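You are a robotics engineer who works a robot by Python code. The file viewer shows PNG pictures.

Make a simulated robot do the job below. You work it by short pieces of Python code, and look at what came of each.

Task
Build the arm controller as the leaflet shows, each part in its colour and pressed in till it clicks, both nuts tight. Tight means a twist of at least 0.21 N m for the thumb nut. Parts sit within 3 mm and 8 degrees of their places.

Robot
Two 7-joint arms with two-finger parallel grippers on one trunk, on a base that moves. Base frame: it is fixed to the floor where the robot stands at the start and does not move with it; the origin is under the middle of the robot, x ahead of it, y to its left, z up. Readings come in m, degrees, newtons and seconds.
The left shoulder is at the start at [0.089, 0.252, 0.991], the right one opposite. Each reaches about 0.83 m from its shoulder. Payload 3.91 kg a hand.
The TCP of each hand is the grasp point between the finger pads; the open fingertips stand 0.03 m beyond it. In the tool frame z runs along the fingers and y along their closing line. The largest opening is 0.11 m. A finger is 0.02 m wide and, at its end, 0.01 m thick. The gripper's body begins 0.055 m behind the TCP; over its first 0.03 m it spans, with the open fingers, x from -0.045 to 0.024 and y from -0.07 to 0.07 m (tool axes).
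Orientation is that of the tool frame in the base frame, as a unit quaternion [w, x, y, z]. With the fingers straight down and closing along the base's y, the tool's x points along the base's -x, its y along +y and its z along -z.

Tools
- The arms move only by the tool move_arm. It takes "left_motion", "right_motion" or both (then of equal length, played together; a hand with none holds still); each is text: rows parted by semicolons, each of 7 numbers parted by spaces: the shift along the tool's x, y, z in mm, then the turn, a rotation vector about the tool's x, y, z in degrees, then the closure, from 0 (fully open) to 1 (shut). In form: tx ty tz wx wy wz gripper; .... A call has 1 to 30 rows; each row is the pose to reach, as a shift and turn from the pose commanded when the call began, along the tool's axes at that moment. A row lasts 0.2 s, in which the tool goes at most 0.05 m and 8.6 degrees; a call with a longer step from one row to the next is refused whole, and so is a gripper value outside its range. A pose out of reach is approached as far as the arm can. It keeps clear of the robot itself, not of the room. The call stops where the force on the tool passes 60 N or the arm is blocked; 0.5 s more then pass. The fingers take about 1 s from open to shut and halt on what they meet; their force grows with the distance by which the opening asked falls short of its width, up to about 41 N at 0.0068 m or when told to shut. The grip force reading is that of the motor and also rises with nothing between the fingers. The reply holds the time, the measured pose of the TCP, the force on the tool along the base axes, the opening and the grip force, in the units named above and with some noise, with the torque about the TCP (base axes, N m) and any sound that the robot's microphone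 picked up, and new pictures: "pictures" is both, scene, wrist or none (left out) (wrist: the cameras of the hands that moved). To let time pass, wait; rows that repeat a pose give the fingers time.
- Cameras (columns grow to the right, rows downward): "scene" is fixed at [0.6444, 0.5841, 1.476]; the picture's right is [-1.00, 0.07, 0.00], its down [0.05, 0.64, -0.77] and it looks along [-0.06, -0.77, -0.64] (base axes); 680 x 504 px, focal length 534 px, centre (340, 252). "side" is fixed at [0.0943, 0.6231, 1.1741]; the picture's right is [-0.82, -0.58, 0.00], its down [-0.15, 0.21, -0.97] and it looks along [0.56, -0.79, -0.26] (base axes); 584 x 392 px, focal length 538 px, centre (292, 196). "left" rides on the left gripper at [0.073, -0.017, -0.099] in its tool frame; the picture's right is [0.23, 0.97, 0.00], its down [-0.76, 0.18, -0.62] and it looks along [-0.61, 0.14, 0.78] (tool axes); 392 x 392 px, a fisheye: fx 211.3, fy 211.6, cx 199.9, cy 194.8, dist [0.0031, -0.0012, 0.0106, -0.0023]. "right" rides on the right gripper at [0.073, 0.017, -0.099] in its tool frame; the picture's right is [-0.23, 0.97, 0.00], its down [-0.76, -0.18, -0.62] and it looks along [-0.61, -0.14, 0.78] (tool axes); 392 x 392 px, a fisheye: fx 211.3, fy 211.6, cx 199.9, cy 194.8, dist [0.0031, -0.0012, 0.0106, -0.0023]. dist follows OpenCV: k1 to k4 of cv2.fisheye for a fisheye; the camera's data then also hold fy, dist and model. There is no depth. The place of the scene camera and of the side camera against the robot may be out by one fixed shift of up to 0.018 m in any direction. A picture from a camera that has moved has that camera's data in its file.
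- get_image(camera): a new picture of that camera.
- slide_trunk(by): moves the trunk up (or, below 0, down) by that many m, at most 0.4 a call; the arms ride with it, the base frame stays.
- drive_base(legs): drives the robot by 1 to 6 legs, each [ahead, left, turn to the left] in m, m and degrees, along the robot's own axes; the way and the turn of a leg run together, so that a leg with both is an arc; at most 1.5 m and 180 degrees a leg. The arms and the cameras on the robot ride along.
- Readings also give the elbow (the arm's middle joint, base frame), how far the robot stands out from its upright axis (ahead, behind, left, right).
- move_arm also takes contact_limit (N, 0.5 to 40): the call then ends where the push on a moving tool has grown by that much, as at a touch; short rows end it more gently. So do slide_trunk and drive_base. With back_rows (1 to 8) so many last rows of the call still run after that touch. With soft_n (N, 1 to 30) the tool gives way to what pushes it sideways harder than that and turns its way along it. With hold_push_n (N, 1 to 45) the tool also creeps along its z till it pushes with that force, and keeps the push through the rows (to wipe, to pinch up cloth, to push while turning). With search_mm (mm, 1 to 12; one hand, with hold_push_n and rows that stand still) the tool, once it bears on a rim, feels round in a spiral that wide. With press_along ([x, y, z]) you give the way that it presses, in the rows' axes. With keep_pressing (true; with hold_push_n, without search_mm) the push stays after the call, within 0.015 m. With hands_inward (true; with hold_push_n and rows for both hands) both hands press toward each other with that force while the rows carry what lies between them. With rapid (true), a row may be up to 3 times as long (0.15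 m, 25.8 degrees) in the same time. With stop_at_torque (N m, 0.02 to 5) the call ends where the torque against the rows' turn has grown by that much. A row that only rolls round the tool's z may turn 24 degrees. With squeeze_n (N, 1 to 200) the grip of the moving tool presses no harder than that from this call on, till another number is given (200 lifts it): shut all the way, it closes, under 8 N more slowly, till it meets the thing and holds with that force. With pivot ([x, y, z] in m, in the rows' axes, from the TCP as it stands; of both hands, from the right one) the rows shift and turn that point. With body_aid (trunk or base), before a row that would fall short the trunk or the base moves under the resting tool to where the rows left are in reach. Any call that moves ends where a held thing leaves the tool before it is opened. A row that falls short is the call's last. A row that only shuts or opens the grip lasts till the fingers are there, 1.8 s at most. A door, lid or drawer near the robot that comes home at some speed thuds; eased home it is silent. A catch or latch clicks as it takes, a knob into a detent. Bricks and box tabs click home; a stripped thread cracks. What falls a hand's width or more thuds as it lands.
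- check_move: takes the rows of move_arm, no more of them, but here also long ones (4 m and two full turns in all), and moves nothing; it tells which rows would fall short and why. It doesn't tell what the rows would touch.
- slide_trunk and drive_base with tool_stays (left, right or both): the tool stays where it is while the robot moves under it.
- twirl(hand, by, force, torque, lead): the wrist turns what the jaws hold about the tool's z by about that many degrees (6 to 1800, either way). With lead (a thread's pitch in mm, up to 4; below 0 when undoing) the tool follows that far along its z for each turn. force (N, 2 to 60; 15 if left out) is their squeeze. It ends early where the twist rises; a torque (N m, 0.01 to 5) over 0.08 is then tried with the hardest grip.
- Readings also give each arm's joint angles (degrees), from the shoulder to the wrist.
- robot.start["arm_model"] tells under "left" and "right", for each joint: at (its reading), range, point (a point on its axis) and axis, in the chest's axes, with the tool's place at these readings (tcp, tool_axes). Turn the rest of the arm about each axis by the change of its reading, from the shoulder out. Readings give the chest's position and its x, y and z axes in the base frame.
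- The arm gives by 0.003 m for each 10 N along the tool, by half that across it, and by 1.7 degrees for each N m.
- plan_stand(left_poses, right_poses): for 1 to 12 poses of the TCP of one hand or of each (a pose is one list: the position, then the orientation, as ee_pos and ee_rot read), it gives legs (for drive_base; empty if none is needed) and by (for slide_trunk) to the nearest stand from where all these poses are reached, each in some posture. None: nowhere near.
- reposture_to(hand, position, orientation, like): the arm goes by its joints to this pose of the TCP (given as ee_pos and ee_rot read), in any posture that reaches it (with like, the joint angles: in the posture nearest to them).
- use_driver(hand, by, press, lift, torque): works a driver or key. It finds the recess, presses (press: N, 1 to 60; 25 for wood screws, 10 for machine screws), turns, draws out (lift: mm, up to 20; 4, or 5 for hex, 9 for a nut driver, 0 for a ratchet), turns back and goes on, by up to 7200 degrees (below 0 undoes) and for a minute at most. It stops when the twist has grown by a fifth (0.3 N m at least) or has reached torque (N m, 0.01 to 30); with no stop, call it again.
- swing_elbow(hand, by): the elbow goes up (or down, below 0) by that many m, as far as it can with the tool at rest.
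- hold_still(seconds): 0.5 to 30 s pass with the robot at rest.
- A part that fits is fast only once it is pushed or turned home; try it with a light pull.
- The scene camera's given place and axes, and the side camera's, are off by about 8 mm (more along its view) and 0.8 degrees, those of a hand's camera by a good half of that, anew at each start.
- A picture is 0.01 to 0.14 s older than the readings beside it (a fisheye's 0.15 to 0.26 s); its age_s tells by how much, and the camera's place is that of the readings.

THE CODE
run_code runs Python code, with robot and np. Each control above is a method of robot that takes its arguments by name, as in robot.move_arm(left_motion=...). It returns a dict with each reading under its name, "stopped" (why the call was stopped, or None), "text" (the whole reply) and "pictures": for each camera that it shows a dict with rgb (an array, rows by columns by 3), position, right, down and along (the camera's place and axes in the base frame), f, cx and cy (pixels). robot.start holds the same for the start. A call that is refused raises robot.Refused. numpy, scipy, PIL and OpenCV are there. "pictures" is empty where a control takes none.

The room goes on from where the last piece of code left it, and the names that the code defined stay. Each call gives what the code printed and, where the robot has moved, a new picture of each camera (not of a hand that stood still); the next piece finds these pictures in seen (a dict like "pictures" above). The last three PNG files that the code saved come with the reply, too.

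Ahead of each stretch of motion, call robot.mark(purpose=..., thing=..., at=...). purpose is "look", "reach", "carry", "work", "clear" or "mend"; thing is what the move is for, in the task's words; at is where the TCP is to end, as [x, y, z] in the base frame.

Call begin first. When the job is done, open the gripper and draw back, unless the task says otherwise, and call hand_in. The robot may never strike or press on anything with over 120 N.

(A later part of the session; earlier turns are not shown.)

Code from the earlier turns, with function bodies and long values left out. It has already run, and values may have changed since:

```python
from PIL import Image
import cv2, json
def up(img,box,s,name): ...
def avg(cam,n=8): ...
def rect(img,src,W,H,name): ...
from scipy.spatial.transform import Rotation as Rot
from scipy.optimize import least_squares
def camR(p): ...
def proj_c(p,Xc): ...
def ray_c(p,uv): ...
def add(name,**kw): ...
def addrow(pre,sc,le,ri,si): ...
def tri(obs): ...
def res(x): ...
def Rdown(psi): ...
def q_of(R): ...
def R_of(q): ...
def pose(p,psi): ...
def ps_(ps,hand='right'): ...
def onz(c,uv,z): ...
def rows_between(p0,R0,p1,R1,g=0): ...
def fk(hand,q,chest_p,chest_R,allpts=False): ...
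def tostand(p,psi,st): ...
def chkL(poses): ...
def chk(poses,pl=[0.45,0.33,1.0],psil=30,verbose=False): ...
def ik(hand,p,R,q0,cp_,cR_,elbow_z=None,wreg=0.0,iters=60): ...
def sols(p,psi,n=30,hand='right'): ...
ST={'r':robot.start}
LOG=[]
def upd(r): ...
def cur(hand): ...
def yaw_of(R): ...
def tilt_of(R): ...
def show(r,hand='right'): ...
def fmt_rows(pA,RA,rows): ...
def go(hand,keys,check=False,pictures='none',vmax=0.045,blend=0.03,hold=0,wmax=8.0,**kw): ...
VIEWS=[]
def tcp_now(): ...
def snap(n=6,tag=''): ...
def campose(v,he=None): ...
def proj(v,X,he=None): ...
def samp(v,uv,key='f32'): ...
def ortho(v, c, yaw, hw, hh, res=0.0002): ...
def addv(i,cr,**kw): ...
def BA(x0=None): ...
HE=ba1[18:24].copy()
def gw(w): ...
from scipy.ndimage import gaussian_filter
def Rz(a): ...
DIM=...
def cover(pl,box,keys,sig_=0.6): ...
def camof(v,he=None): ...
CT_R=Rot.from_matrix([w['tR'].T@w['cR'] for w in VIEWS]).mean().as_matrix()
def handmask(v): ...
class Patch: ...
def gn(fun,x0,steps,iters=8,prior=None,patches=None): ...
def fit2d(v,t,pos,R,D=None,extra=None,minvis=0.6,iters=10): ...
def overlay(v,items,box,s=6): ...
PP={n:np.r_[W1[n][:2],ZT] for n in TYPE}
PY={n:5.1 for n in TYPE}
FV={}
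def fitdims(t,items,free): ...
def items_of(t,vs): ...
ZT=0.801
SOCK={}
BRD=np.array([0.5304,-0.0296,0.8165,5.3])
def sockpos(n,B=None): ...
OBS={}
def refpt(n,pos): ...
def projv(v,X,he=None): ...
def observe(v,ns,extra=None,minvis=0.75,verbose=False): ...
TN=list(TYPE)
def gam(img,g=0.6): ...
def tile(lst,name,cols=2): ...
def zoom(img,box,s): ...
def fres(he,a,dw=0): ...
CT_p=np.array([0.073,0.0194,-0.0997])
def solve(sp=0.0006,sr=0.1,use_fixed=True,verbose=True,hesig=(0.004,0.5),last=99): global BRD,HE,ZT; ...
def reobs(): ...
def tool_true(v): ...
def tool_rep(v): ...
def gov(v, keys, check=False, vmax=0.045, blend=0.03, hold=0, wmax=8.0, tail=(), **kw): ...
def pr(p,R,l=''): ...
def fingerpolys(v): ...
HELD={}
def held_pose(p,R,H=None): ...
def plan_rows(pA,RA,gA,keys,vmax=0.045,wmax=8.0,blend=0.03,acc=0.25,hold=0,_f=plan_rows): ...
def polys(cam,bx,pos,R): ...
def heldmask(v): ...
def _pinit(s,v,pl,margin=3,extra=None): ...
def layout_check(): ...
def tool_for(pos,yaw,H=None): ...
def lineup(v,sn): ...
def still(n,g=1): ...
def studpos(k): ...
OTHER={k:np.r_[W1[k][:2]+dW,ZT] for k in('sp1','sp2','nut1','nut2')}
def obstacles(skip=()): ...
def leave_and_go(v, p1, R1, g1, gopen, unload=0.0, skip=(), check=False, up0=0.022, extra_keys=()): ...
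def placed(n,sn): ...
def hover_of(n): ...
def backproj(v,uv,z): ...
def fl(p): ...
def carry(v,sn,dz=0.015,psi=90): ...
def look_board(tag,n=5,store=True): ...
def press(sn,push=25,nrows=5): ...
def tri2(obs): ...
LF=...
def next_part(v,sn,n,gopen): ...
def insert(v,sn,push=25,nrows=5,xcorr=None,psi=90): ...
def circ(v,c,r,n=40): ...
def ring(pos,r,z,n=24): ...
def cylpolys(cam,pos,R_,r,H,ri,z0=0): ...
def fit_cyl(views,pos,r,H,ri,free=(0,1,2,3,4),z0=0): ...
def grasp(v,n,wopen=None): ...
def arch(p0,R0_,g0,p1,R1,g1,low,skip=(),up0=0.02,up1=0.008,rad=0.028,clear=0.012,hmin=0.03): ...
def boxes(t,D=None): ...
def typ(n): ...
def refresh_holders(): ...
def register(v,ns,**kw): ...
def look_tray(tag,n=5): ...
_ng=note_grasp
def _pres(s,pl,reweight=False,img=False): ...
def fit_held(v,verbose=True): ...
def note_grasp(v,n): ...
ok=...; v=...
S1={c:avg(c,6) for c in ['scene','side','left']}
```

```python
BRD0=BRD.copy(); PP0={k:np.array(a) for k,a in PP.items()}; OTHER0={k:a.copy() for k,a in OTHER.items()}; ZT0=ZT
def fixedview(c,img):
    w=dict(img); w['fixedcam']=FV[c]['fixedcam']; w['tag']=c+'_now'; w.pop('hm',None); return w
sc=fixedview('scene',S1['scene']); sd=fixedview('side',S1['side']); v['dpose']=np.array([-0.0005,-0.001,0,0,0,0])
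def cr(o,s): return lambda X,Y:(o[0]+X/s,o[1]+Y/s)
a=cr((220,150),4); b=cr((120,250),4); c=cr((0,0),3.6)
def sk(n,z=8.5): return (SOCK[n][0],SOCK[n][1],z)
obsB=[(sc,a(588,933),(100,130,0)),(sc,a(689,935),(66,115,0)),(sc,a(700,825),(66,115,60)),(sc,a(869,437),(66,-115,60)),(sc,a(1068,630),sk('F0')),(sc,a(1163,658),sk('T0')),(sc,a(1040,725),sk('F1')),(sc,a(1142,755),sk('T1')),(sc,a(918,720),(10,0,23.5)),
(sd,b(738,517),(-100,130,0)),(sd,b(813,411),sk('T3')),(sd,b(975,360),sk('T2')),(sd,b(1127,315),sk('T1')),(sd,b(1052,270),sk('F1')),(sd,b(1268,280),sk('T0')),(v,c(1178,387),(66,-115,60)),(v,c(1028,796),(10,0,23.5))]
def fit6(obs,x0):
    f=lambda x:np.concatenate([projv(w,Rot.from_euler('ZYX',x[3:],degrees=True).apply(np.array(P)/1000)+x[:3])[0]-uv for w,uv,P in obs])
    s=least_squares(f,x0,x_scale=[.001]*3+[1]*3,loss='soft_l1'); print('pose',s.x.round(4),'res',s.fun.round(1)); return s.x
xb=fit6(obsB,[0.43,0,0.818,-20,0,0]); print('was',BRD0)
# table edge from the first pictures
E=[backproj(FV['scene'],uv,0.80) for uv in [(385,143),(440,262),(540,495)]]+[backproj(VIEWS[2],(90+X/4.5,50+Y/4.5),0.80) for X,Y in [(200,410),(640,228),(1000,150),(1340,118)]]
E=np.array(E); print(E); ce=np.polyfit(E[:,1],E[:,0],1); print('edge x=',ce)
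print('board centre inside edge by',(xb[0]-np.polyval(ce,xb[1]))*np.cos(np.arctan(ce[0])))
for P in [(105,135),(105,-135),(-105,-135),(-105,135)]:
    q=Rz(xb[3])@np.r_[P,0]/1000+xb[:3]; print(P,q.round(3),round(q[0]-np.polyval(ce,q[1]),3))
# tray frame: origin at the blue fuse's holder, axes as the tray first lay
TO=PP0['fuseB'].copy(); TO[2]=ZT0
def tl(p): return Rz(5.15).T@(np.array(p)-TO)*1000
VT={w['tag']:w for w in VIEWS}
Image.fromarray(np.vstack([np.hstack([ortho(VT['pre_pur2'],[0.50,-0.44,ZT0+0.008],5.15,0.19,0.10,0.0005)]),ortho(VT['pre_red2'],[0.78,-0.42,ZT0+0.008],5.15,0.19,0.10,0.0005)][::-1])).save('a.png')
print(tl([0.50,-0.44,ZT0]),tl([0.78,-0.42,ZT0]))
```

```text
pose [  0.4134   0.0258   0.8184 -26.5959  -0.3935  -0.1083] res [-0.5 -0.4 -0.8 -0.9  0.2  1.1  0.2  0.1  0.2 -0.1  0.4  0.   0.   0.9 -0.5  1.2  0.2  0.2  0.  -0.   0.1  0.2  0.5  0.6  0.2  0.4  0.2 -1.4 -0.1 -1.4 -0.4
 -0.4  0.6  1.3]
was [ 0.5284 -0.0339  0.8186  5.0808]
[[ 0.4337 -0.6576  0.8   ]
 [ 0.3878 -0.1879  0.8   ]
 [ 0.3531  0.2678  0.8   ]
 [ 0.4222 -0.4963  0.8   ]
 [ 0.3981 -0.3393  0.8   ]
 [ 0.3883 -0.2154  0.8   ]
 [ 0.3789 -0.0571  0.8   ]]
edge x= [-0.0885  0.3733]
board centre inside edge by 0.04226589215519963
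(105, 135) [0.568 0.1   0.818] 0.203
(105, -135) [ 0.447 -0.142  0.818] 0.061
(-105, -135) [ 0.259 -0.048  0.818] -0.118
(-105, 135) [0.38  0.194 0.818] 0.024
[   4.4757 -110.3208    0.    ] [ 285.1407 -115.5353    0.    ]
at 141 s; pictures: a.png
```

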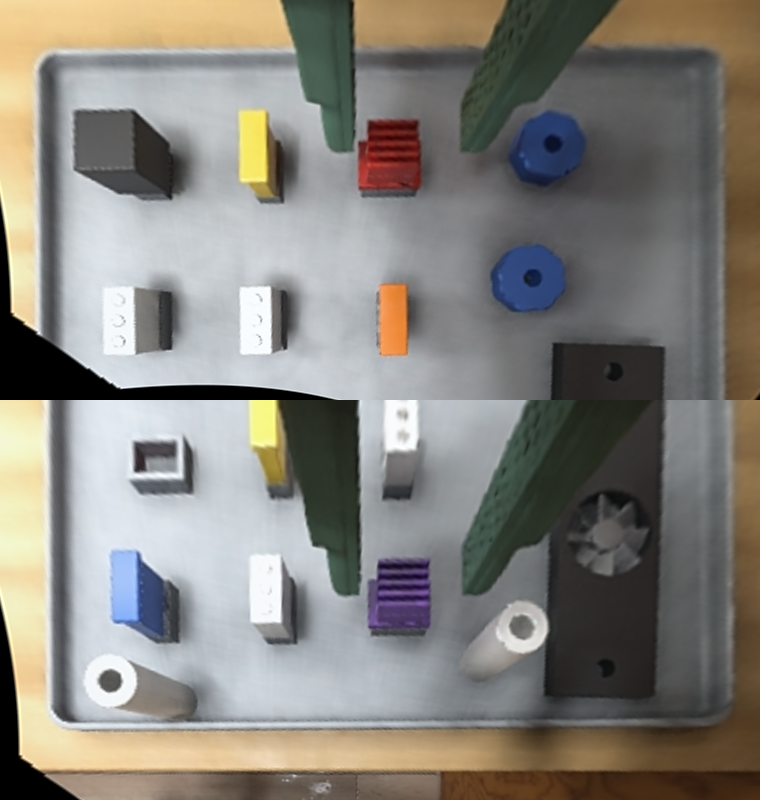

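```python
TL={n:tl(PP0[n])[:2] for n in TN}
def th(n,z): return (TL[n][0],TL[n][1],z)
obsT=[(sc,a(414,498),th('red2',8.5)),(sc,a(537,525),th('fuseY2',8.5)),(sc,a(483,400),th('fuseO',8.5)),(sc,a(544,308),th('rel2',8.5)),(sc,a(598,200),th('term4',26.2)),
(sc,a(432,78),(-58,-286,8)),(sc,a(995,142),(-58,55,8)),(sc,a(745,664),(359,55,8)),
(v,c(768,208),th('term1',26.2)),(v,c(401,113),th('term3',26.2)),(v,c(190,412),th('red2',8.5)),(v,c(386,478),th('fuseY2',8.5)),(v,c(218,98),th('fuseO',8.5))]
xt=fit6(obsT,[0.35,-0.35,0.81,65,0,0]); RT=Rot.from_euler('ZYX',xt[3:],degrees=True)
print('was',TO)
for nm,P in [('near-left',(-60,57,-2)),('near-right',(-60,-288,-2)),('far-left',(361,57,-2)),('far-right',(361,-288,-2)),('centre',(150,-116,-2))]:
    q=RT.apply(np.array(P)/1000)+xt[:3]; print(nm,q.round(4),'inside edge',round(q[0]-np.polyval(ce,q[1]),3))
p,R=tool_true(v); pf,Rf=held_pose(p,R); print('fuse bottom',pf,'in tray frame',RT.inv().apply(pf-xt[:3])*1000)
print('tray normal',RT.apply([0,0,1]))
for n in('D0','D1','D2'):
    q=Rz(xb[3])@np.array(sk(n,30.7))/1000+xb[:3]; print(n,q.round(3),(RT.inv().apply(q-xt[:3])*1000).round(1))
for z in (0,60):
    q=Rz(xb[3])@np.array([66,-115,z])/1000+xb[:3]; print('S0',q.round(3),(RT.inv().apply(q-xt[:3])*1000).round(1))
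print('leaflet br',backproj(sc,a(171,577),0.8014),'was',LF['br'], 'tr px now (152,185) was (154,172)')
print('box corner now',backproj(sc,(374.5,401),0.88),'was',backproj(FV['scene'],(369.5,400),0.88))
up(S1['scene']['rgb'],(300,120,520,330),6,'a.png')
up(S1['left']['rgb'],(0,0,200,200),6,'b.png')
```

```text
pose [ 0.3704 -0.3316  0.8509 61.9122  0.6857 10.0801] res [-1.3  0.9 -1.  -0.4 -1.1  0.3 -0.4  0.7 -0.6  0.1 -1.6  0.3  1.8 -2.8 -0.6  1.   0.8 -0.3  0.8 -0.2 -0.5  0.3 -0.7  1.4  0.3 -2.1]
was [ 0.4856 -0.3305  0.8023]
near-left [ 0.2924 -0.3578  0.8596] inside edge -0.113
near-right [ 0.5917 -0.5184  0.7992] inside edge 0.173
far-left [0.4906 0.0135 0.8546] inside edge 0.118
far-right [ 0.7899 -0.147   0.7942] inside edge 0.404
centre [ 0.5413 -0.2531  0.8268] inside edge 0.146
fuse bottom [ 0.4989 -0.0599  0.8496] in tray frame [300.2061  14.7566  -0.2677]
tray normal [ 0.16   -0.072   0.9845]
D0 [ 0.44  -0.068  0.849] [265.3  61.7  -9.5]
D1 [ 0.462 -0.025  0.849] [313.3  63.1  -9.2]
D2 [0.483 0.018 0.849] [361.3  64.4  -8.8]
S0 [ 0.421 -0.107  0.818] [222.7  55.2 -40. ]
S0 [ 0.421 -0.107  0.878] [222.   65.7  19. ]
leaflet br [ 0.7247 -0.1139  0.8014] was [ 0.7146 -0.1225  0.8014] tr px now (152,185) was (154,172)
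box corner now [0.5612 0.1701 0.88  ] was [0.5676 0.1682 0.88  ]
at 141 s; pictures: a.png, b.png
```

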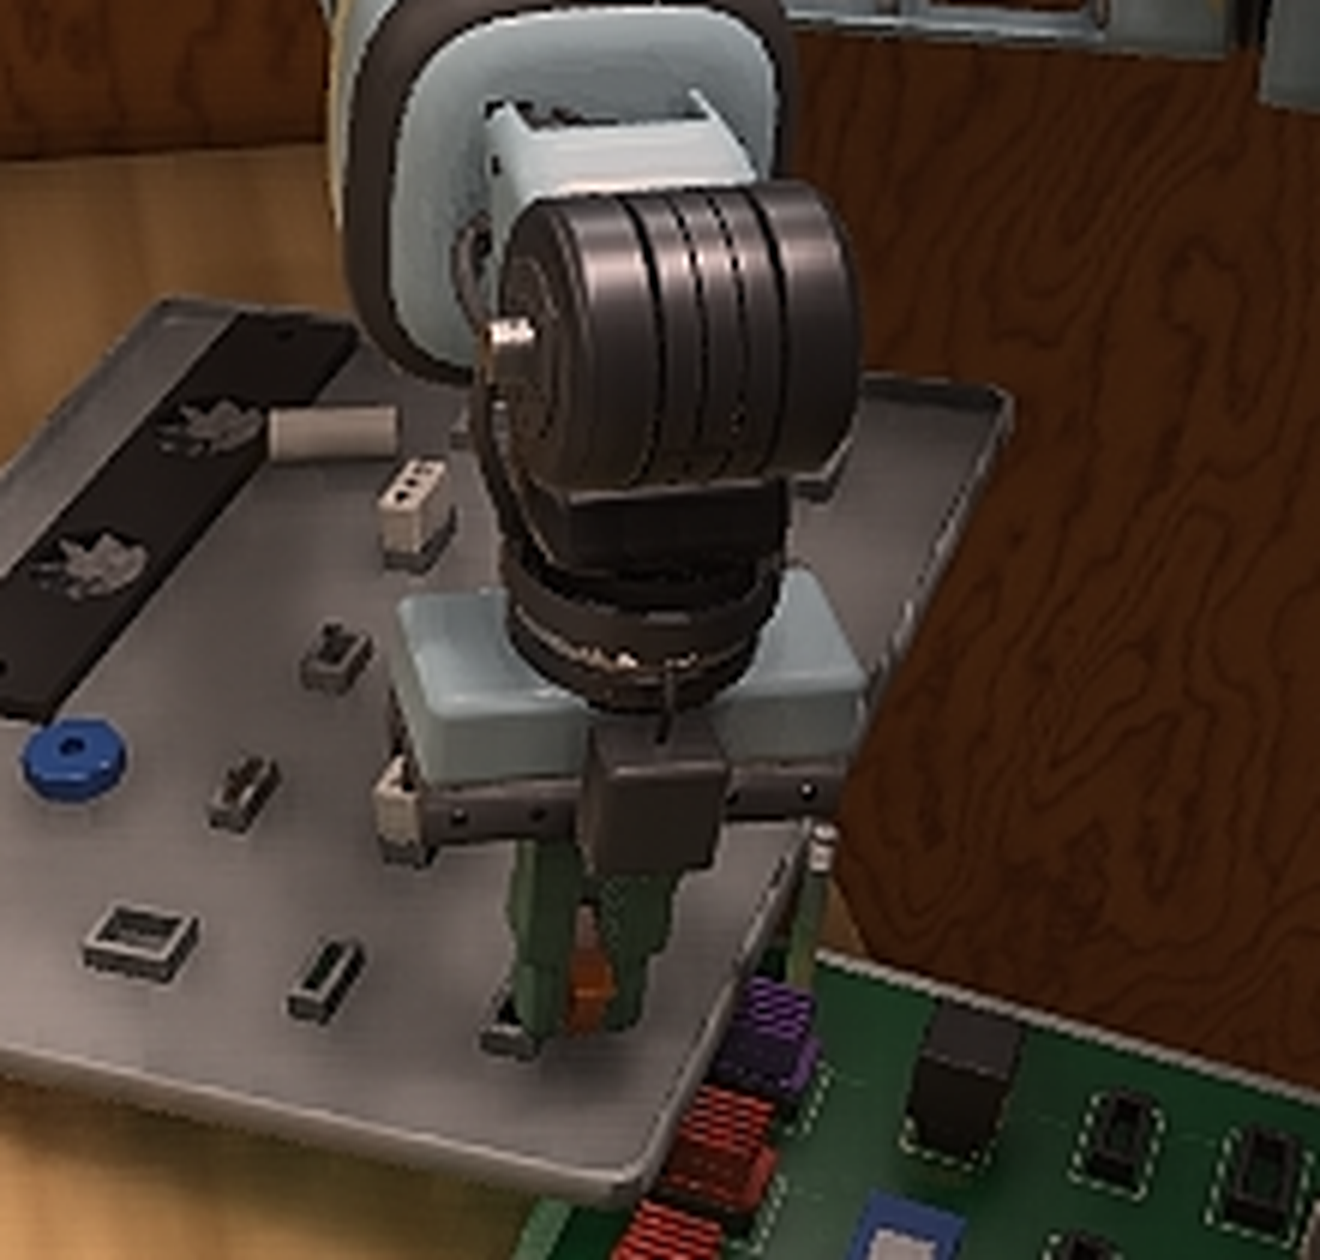

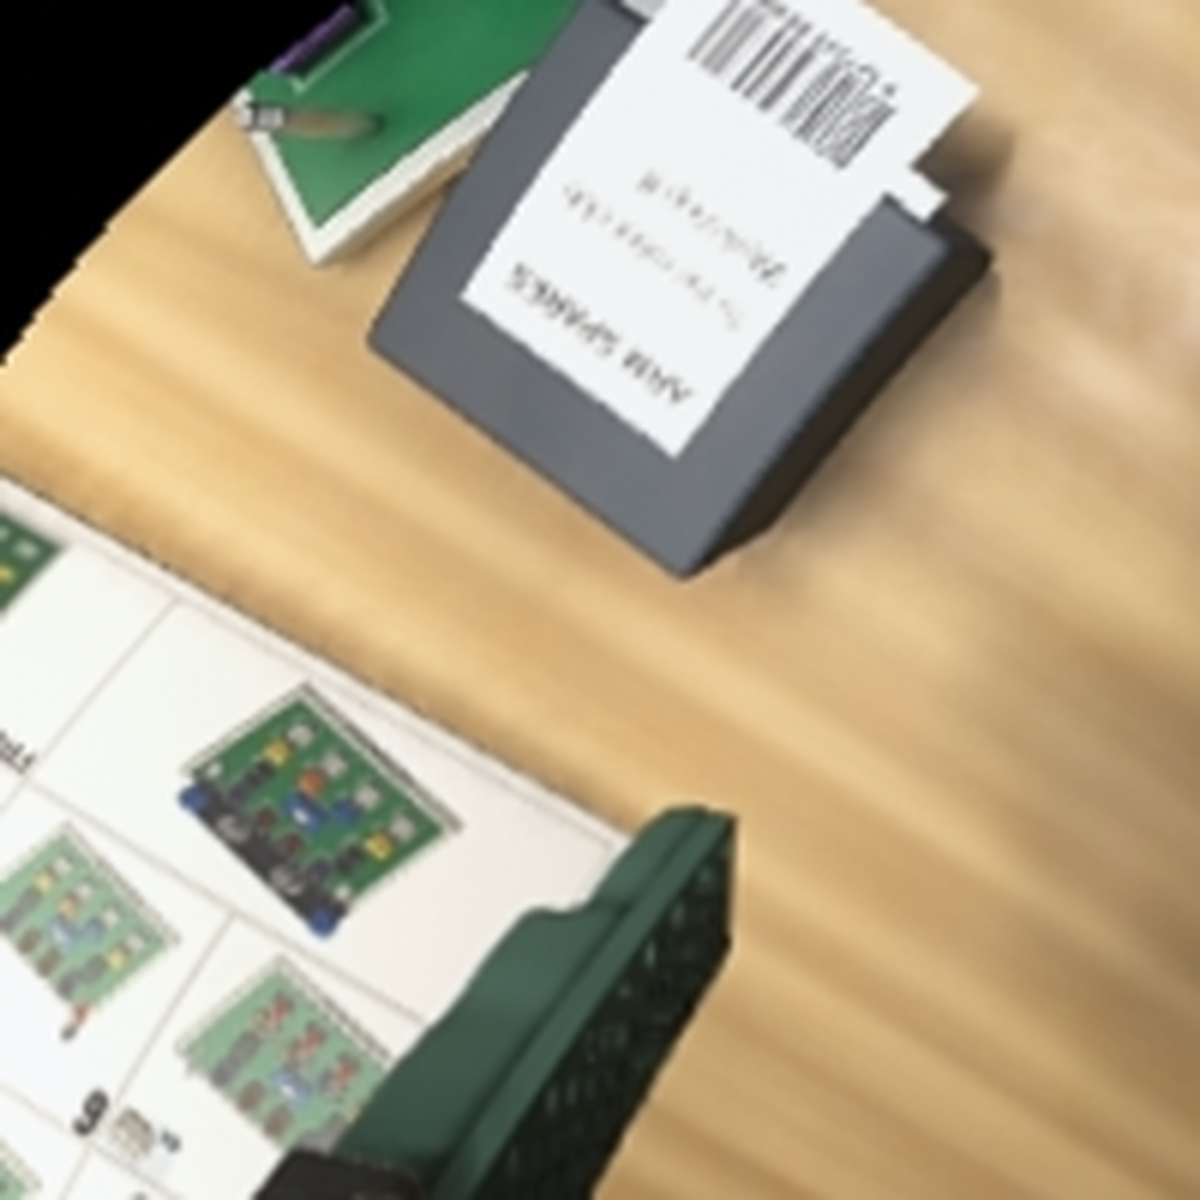

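```python
VT={w['tag']:w for w in VIEWS}; g_=VT['g_fuseO']
pt_old,Rt_old=tool_for(PP0['F1']+[0,0,0.015],BRD0[3]+90)
cmd=g_['tcp']+(pt_old-tool_true(g_)[0]); cmd2=tool_rep(g_)[0]+(pt_old-tool_true(g_)[0]); act=np.array(ST['r']['right_ee_pos']); print(cmd,cmd2,act,tool_rep(v)[0])
CMD=(cmd+cmd2)/2; ACT=(act+tool_rep(v)[0])/2; print('deflection',(ACT-CMD)*1000)
def set_board(B):
    global BRD
    BRD=np.array(B,float)
    for n in SOCK: PP[n]=sockpos(n); PY[n]=BRD[3]
set_board([xb[0],xb[1],BRD0[2],xb[3]])
pt,Rt=tool_for(PP['F1']+[0,0,0.015],BRD[3]+90); print(pt)
Rc=Rt_old
def chkpath(keys,p=CMD,R=Rt_old):
    return robot.check_move(right_motion=fmt_rows(p,R,[(np.array(k[0]),k[1],1) for k in keys]))['text']
print(chkpath([(ACT+[0,0,0.04],Rc),([0.42,-0.02,0.93],Rdown(75)),(pt+[0,0,0.03],Rt),(pt-[0,0,0.012],Rt)]))
RTm=RT.as_matrix(); hc=RTm@np.array([150.5,-120,0.0])/1000+xt[:3]; Rg=RTm@np.diag([-1.,1,-1]); pg=hc+RTm@[0,0,0.032]; print(pg)
print(chkpath([(ACT+[0,0,0.04],Rc),(pg+RTm@[0,0,0.05],Rg),(pg,Rg),(pg+[0.03,-0.08,0.0],Rdown(50)),([0.646,-0.436,0.835],Rdown(5))]))
pc=PP['M1']+[0,0,0.038]; print(pc)
print(chkpath([(ACT+[0,0,0.04],Rc),(pc+[0,0,0.05],Rdown(BRD[3]+90)),(pc,Rdown(BRD[3]+90)),(PP0['M1']+[0,0,0.038],Rdown(95))]))
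```

```text
[ 0.4959 -0.065   0.8733] [ 0.4954 -0.0659  0.8742] [ 0.4969 -0.0604  0.8895] [ 0.4989 -0.0596  0.8903]
deflection [ 2.2811  5.4566 16.1388]
[0.3685 0.0137 0.8742]
every row is in reach
[ 0.5505 -0.257   0.8596]
every row is in reach
[0.4224 0.0213 0.8566]
every row is in reach
at 141 s; pictures: scene, side
```

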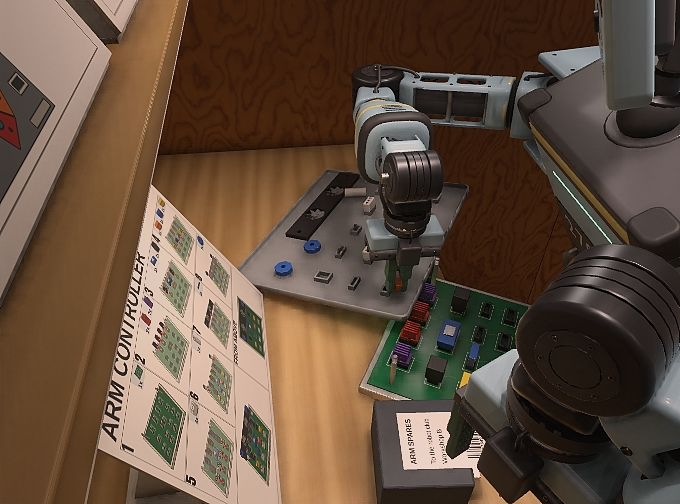

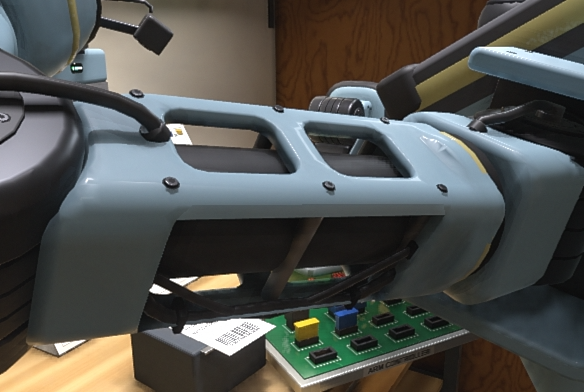

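```python
robot.mark(purpose='mend',thing='lift the orange fuse off the tray',at=fl(ACT+[0,0,0.045]))
rows=[(CMD+(ACT-CMD)*s,Rt_old,1) for s in(0.2,0.45,0.7,0.9,1.0)]+[(ACT+[0,0,z],Rt_old,1) for z in(0.003,0.008,0.018,0.032,0.042,0.045,0.045,0.045)]
r=upd(robot.move_arm(right_motion=fmt_rows(CMD,Rt_old,rows),pictures='none')); LOG.append(r); show(r)
v=snap(6,'m1'); up(gam(v['f32'],0.7),(0,0,392,270),3.6,'c.png')
up(avg('scene',3)['rgb'],(220,150,560,440),4,'a.png')
```

```text
t 143.6 stop None p [ 0.4967 -0.0595  0.9359] yaw 95.11 tilt [0.24 0.09] F [-0.6, -0.2, 0.0] M [-0.01, 0.06, -0.02] w 0.0108 gf 41.1
   q [119.2, 29.9, -81.0, 123.5, 93.2, -97.6, 2.5] elb [0.5092, -0.3665, 1.0834] chest [0.1603, 0.0044, 1.0967]
   >> right joints allow a turn about the tool's z of: [170.0, -170.0]
   >> stops so far: 1
at 144 s; pictures: scene, right, side, c.png, a.png
```

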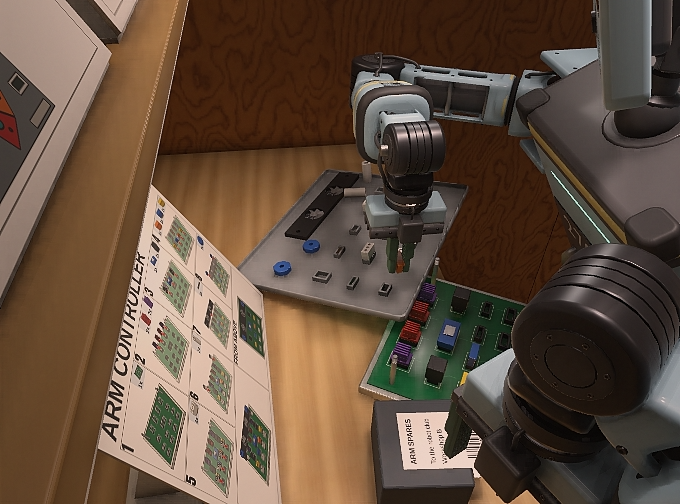

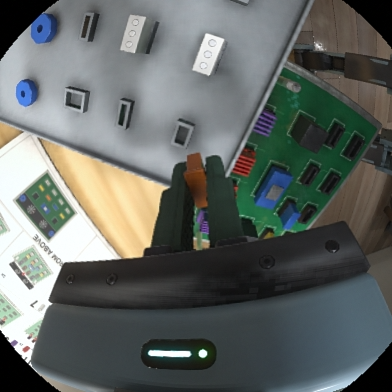

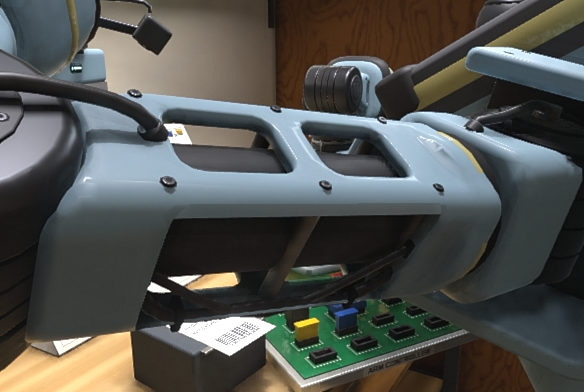

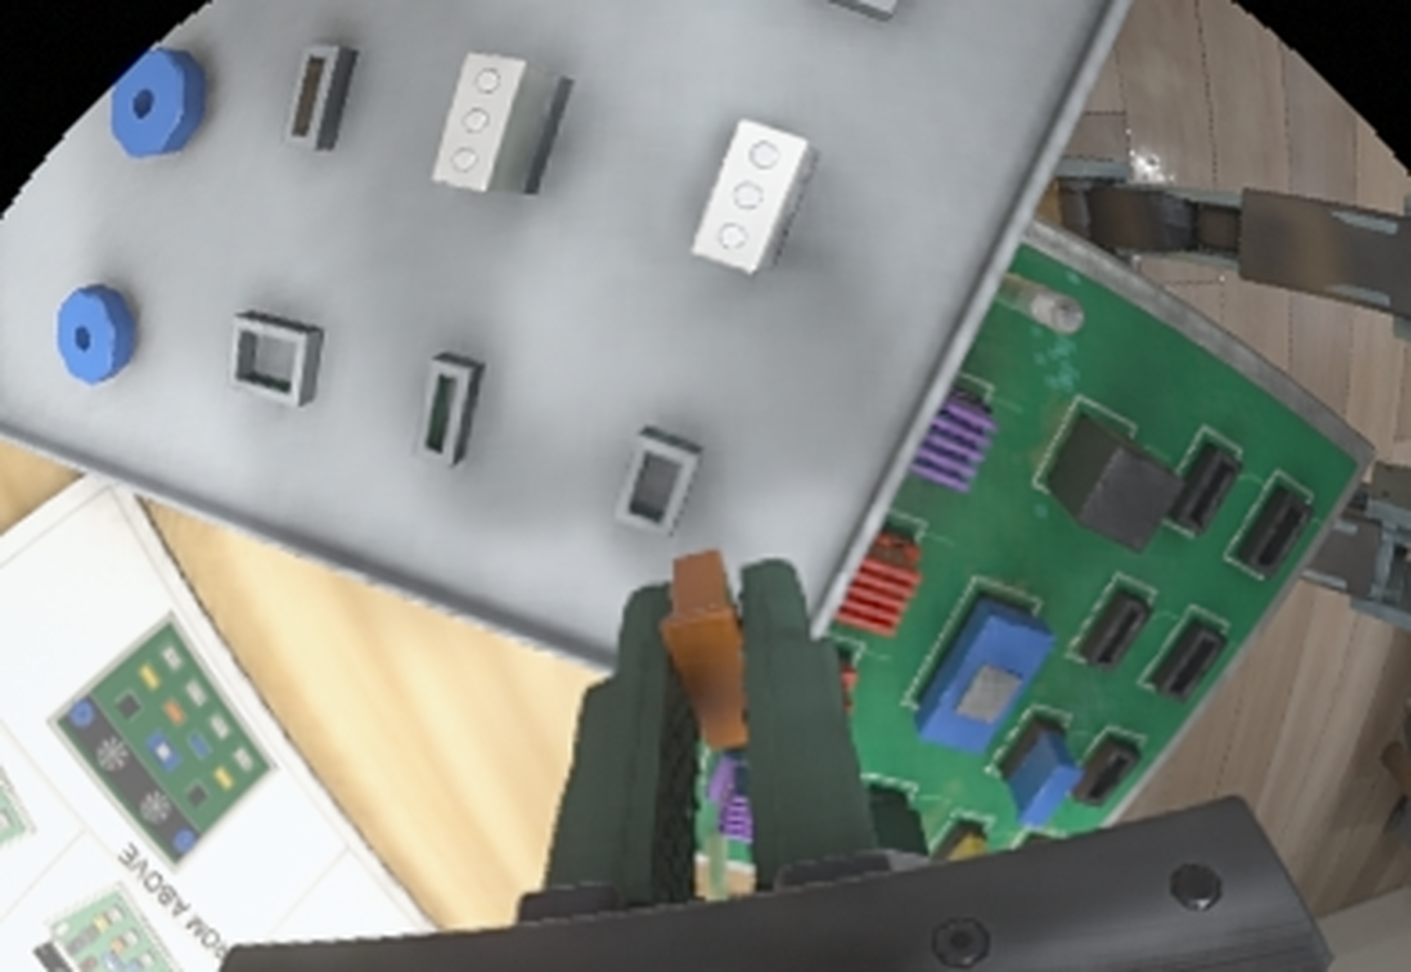

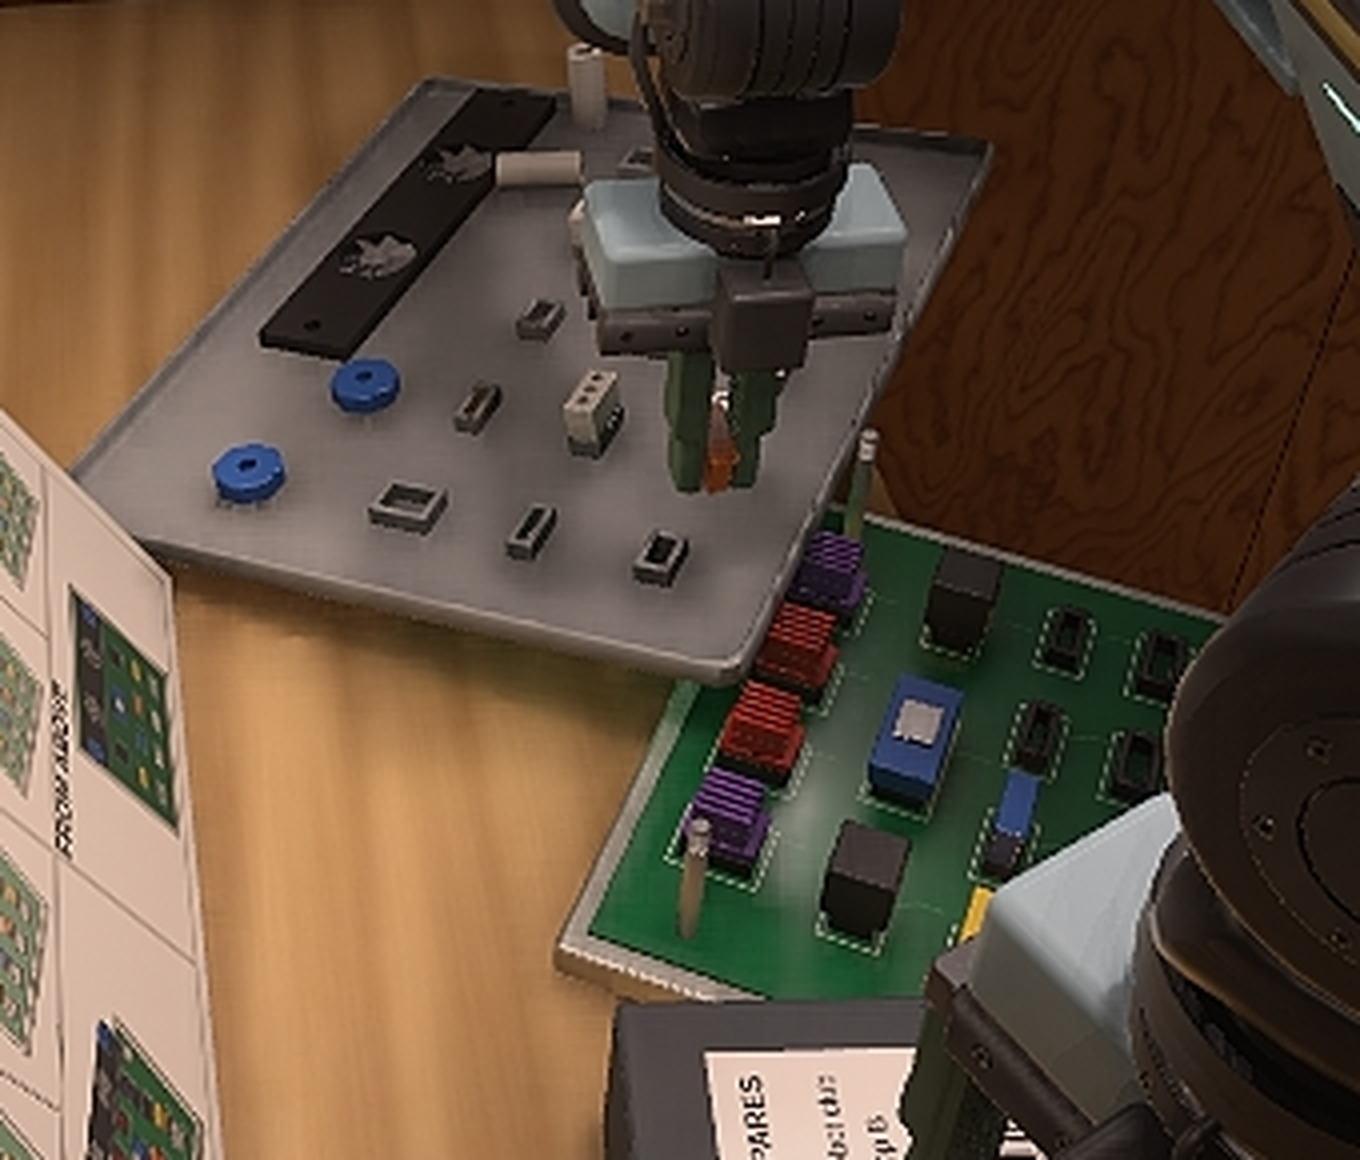

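```python
def board_from_view(v,ns,extra=None,rounds=3):
    # trust the camera's given pose, move the board model
    for rd in range(rounds):
        v['dpose']=np.zeros(6); register(v,ns,extra=extra,sp=0.006,sr=1.0,store=False,verbose=(rd==rounds-1))
        t0_,R0_=campose(v); _,t1,R1=camof(v); t0_=t0_+np.array([-0.0006,-0.001,0]); Q=R0_@R1.T
        c_=Q@(BRD[:3]-t1)+t0_; set_board([c_[0],c_[1],BRD[2],BRD[3]+np.degrees(np.arctan2(Q[1,0],Q[0,0]))])
    print('board',BRD)
board_from_view(v,['M0','M1','F0','F1','T0','T1','T2','F2'],extra=heldmask(v))
register(v,['M0','M1','F0','F1','T0','T1','T2','F2'],extra=heldmask(v),sp=0.0015,store=False)
def fit_held4(v,free=(0,1,2,3),prior=None):
    p,R=tool_true(v); pp_,Rp=held_pose(p,R); cam=camof(v); bx=boxes(HELD['t'])[1:]; old=v.get('hm')
    hm=np.zeros((392,392),np.uint8); w=v['width']/2+0.0002
    for sgn in(1,-1):
        P=np.array([[x,sgn*y,z] for x in((-0.0097,0.0097) if sgn==1 else(0.0093,0.0099)) for y in(w+0.0003,w+0.015) for z in np.linspace(-0.055,0.030,6)])
        cv2.fillConvexPoly(hm,cv2.convexHull(np.round(projv(v,P@R.T+p)-0.5).astype(np.int32)),1)
    v['hm']=hm>0; top=pp_+Rp@[0,0,DIM[HELD['t']]['H']/1000]
    def pose_(y):
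        x=np.zeros(5); x[list(free)]=y; Q=R@Rot.from_rotvec(np.radians([x[3],x[2],0])).as_matrix()@R.T
        return top+Q@(pp_-top)+R@np.array([x[0],x[1],x[4]])/1000,Q@Rp
    mk=lambda y:polys(cam,bx,*pose_(y)); P=Patch(v,mk(np.zeros(len(free))),margin=3,extra=np.zeros((392,392),bool)); P.grad=True
    y,e=gn(lambda y,rw:P.res(mk(y),rw),np.zeros(len(free)),np.array([0.2,0.2,0.7,0.7,0.4])[list(free)],15); v['hm']=old
    print(free,y.round(2),'rms %.1f'%e,'bottom in tool',(R.T@(pose_(y)[0]-p)*1000).round(2)); return mk(y),y
print(HELD['o'])
fit_held4(VT['g_fuseO']); fit_held4(VT['h_fuseB'] if False else VT['g_fuseO'],(0,1)); fit_held4(v,(0,1)); fit_held4(v,(0,1,2,3,4)); pl,y=fit_held4(v)
v2=dict(v); v2['rgb']=gam(v['f32'],0.6)
tile([zoom(gam(VT['g_fuseO']['f32'],0.6),(175,140,225,215),9),zoom(v2['rgb'],(175,140,225,215),9),overlay(v2,[pl],(175,140,225,215),9)],'a.png',3)
```

```text
reg m1 d [-0.7 -1.  -0.9] [-0.01 -0.02 -0.  ] M0(-0.0,0.1) M1(0.0,-0.0) F0(0.0,-0.1) F1(0.0,0.0) T0(-0.0,0.0) T1(-0.0,0.1) T2(-0.1,-0.0) F2(0.1,-0.0)
board [  0.4145   0.0257   0.8186 -26.7491]
reg m1 d [-0.5 -0.9 -0.8] [-0.03 -0.    0.02] M0(-0.0,0.1) M1(0.1,-0.0) F0(0.0,-0.1) F1(0.0,0.0) T0(-0.0,0.0) T1(-0.0,0.1) T2(-0.1,-0.0) F2(0.1,-0.0)
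[-0.0009  0.0003  0.0407]
(0, 1, 2, 3) [ 0.12 -0.3   0.56  0.04] rms 6.3 bottom in tool [-0.45 -0.06 40.68]
(0, 1) [ 0.18 -0.31] rms 6.4 bottom in tool [-0.68 -0.06 40.68]
(0, 1) [ 0.11 -1.07] rms 5.9 bottom in tool [-0.75 -0.82 40.68]
(0, 1, 2, 3, 4) [ 1.29 -0.13  3.84  0.9  -3.73] rms 5.4 bottom in tool [ 2.46 -0.35 36.87]
(0, 1, 2, 3) [-0.78 -0.78  4.52  0.53] rms 5.6 bottom in tool [ 0.75 -0.81 40.58]
at 144 s; pictures: a.png
```

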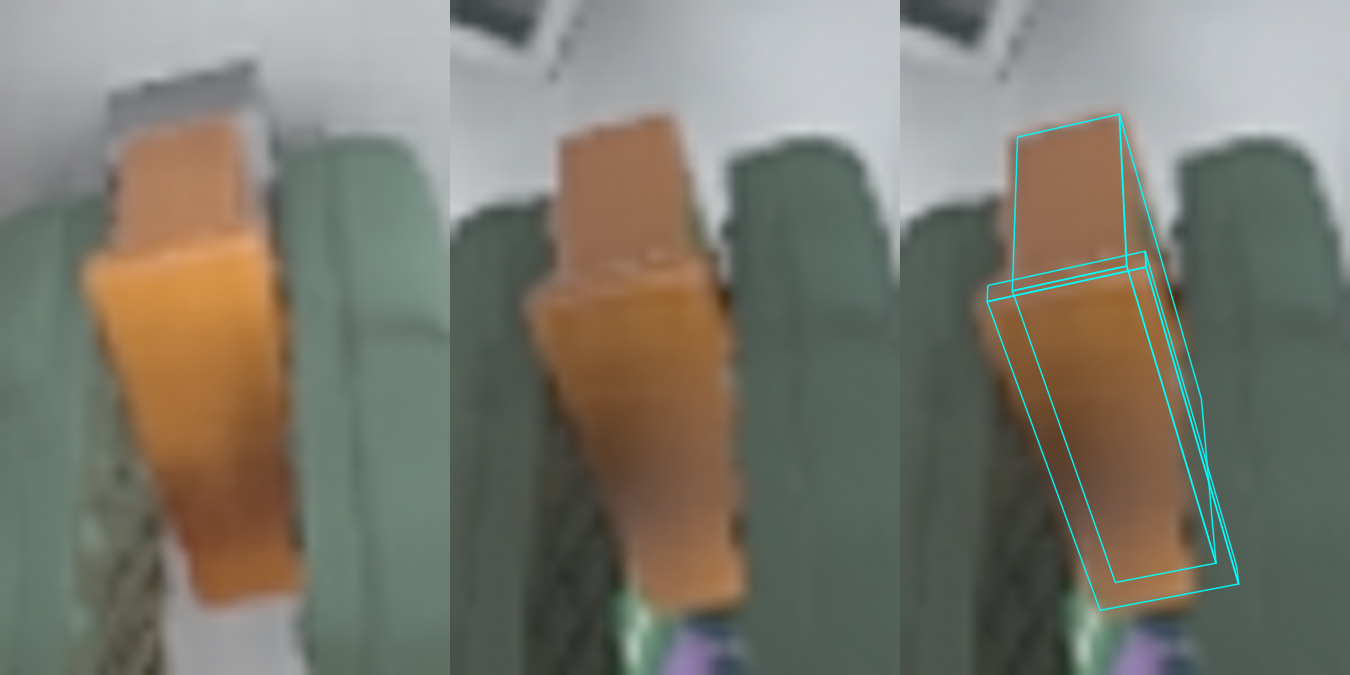

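```python
tC=CT_p+CT_R@HE[:3]; RC=CT_R@Rot.from_rotvec(HE[3:]).as_matrix()
def ptool(P): return proj_c(VIEWS[0],(np.atleast_2d(P)-tC)@RC)
def prof(w,y0):
    # colour along the line of sight angles in the plane y=y0 (tool frame)
    ang=np.arange(20,46,0.05); out=[]
    for dy in(-0.002,-0.001,0,0.001,0.002):
        P=np.c_[tC[0]-np.sin(np.radians(ang))*0.13,np.full(len(ang),y0+dy),tC[2]+np.cos(np.radians(ang))*0.13]
        out.append(samp(w,ptool(P)[None])[0])
    return ang,np.mean(out,0)
im=np.full((700,1100,3),255,np.uint8)
for w,col,y0 in((VT['g_fuseO'],(255,0,0),0),(v,(0,0,255),-0.0006),(VT['h_fuseO'],(0,160,0),-0.0006)):
    ang,C=prof(w,y0); S=C[:,0]-C[:,2]
    for sgl,off in((S,330),(C[:,0],690)):
        pts=np.c_[(ang-20)*40+30,off-sgl*1.4].astype(np.int32); cv2.polylines(im,[pts],False,col,1,cv2.LINE_AA)
    d=np.gradient(gaussian_filter(S,3)); from scipy.signal import find_peaks
    pk=find_peaks(np.abs(d),height=0.5)[0]; print(w['tag'],[(round(ang[i],2),round(float(d[i]),1)) for i in pk])
for a_ in range(20,47): cv2.line(im,((a_-20)*40+30,340),((a_-20)*40+30,350),(0,0,0)); cv2.putText(im,str(a_),((a_-20)*40+20,365),0,0.4,(0,0,0))
Image.fromarray(im).save('a.png')
def angs(x,z,phi):
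    # part origin (plug bottom) at x,z in the tool; returns sight angles of body foot, cap lower edge, cap top front, cap top rear
    P=np.array([[14.1,9.4],[14.95,28.6],[14.95,30.4],[-14.95,30.4]]); c_,s_=np.cos(np.radians(phi)),np.sin(np.radians(phi))
    X=x+P[:,0]*c_-P[:,1]*s_; Z=z-(P[:,0]*s_+P[:,1]*c_)
    return np.degrees(np.arctan2(tC[0]*1000-X,Z-tC[2]*1000))
print(angs(-0.7,40.7,0),angs(0.75,40.6,4.5),angs(2.5,38,7))
```

```text
g_fuseO [(np.float64(26.2), 4.6), (np.float64(29.8), 2.8), (np.float64(32.15), -1.1), (np.float64(34.8), -0.7), (np.float64(36.2), -1.1), (np.float64(39.2), 1.0), (np.float64(40.8), -4.9)]
m1 [(np.float64(26.05), 4.1), (np.float64(30.65), 1.6), (np.float64(32.95), -0.6), (np.float64(34.7), -0.5), (np.float64(39.25), 0.9), (np.float64(41.0), -5.6)]
h_fuseO [(np.float64(26.05), 3.5), (np.float64(30.6), 1.1), (np.float64(33.1), -0.7), (np.float64(34.65), -0.6), (np.float64(39.25), 0.9), (np.float64(40.85), -5.1)]
[26.1159 29.6743 30.0917 40.7619] [26.0821 30.2862 30.7693 40.726 ] [26.1847 30.854  31.3862 41.059 ]
at 144 s; pictures: a.png
```

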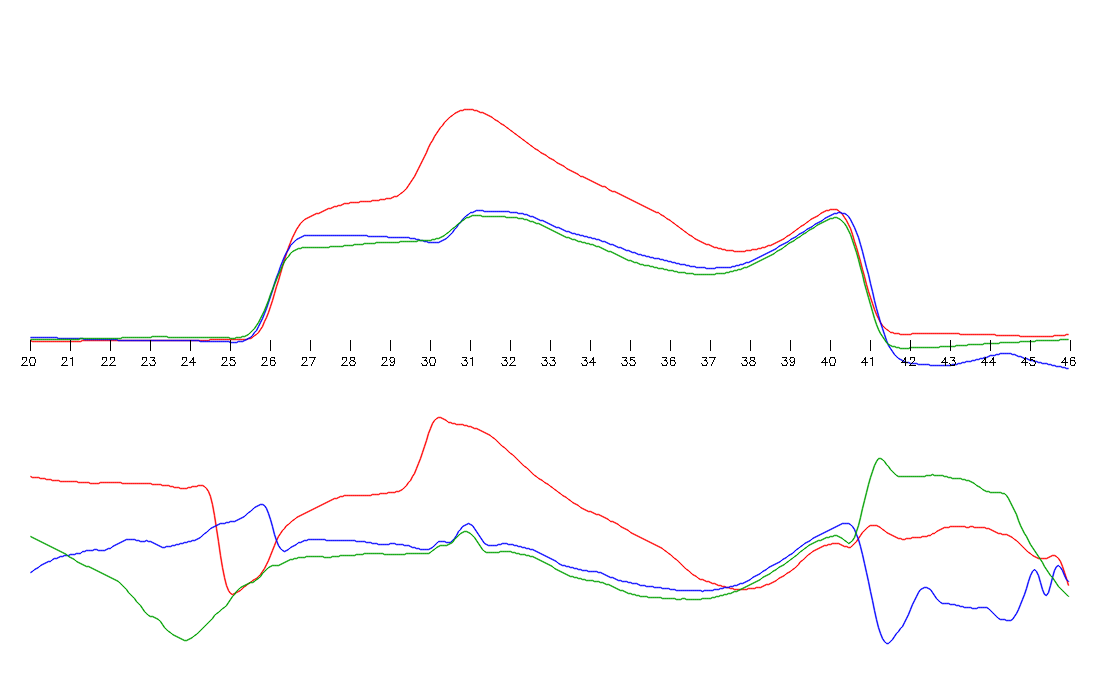

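```python
a0=angs(-0.7,40.4,0)[[0,2,3]]+[-0.15,0.8,0.1]
s=least_squares(lambda x:np.r_[(angs(*x)[[0,2,3]]-a0)/0.05,(x[1]-39.5)/2],[0,40,4]); print(s.x,s.fun)
xo,zo,phi=s.x
HELD.update(o=np.array([xo/1000,-0.0005,zo/1000]),pitch=0)
for sg in(1,-1):
    HELD['pitch']=sg*phi; pp_,Rp=held_pose(np.zeros(3),np.eye(3)); top=pp_+Rp@[0,0,0.0304]
    if top[0]<pp_[0]: break
print(HELD,top); HELD['x_g']=HELD['x_h']=np.zeros(2)
p,R=tool_true(v); pt,Rt=tool_for(PP['F1']+[0,0,0.017],BRD[3]+90); pr(pt,Rt)
keys=[(p+(pt-p)*[0.8,0.8,0]+[0,0,-0.005],Rot.from_matrix([R,Rt,Rt,Rt]).mean().as_matrix(),1),(pt+[0,0,0.025],Rt,1),(pt,Rt,1)]
c_=gov(v,keys,check=True,vmax=0.03,hold=2); print(c_)
if 'every' in c_[1]:
    robot.mark(purpose='mend',thing='orange fuse to its socket',at=fl(pt-[0,0,0.012]))
    r=gov(v,keys,vmax=0.03,hold=2); show(r)
    v=snap(6,'m2'); register(v,['M0','M1','F0','T0','T1','T2','T3'],extra=heldmask(v),sp=0.0015,store=False); lineup(v,'F1')
    p,R=tool_true(v); v2=dict(v); v2['rgb']=gam(v['f32'],0.6)
    Image.fromarray(overlay(v2,[polys(camof(v),boxes('fuse')[1:],*held_pose(p,R)),polys(camof(v),boxes('sF'),PP['F1'],Rz(BRD[3]))],(145,110,255,220),7)).save('a.png')
    up(avg('side',4)['rgb'],(320,270,450,370),9,'b.png')
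    up(avg('scene',3)['rgb'],(220,150,560,440),4,'c.png')
```

```text
[ 2.3394 38.2441  5.4603] [ 0.1227 -0.0162 -0.1266 -0.6279]
{'n': 'fuseO', 't': 'fuse', 'o': array([ 0.0023, -0.0005,  0.0382]), 'pitch': np.float64(-5.460274799006986), 'x_g': array([ 0.2004, -0.297 ]), 'x_h': array([ 0.0242, -0.7451])} [-0.0006 -0.0005  0.008 ]
 [0.3687 0.0137 0.8739] yaw 63.25 tilt [2.45 4.87]
(12, 'every row is in reach')
t 146.1 stop None p [0.3661 0.012  0.8759] yaw 63.31 tilt [2.36 4.68] F [-0.7, 0.2, 0.0] M [0.02, -0.02, -0.01] w 0.0108 gf 41.2
   q [115.4, 11.5, -90.6, 136.6, 80.4, -90.6, 65.6] elb [0.5295, -0.2618, 1.0521] chest [0.16, 0.0036, 1.0945]
   >> right joints allow a turn about the tool's z of: [110.0, -240.0]
   >> stops so far: 1
reg m2 d [-1.1 -0.6 -0.1] [0.   0.05 0.02] M0(-0.1,-0.3) F0(-0.1,-0.0) T0(-0.1,0.2) T1(0.1,0.2) T2(0.2,-0.2)
part - socket (board x,y,z mm) [ 0.26 -1.41 19.31] yaw -0.03 tilt [0.12 0.13]
at 146 s; pictures: scene, right, side, a.png, b.png, c.png
```

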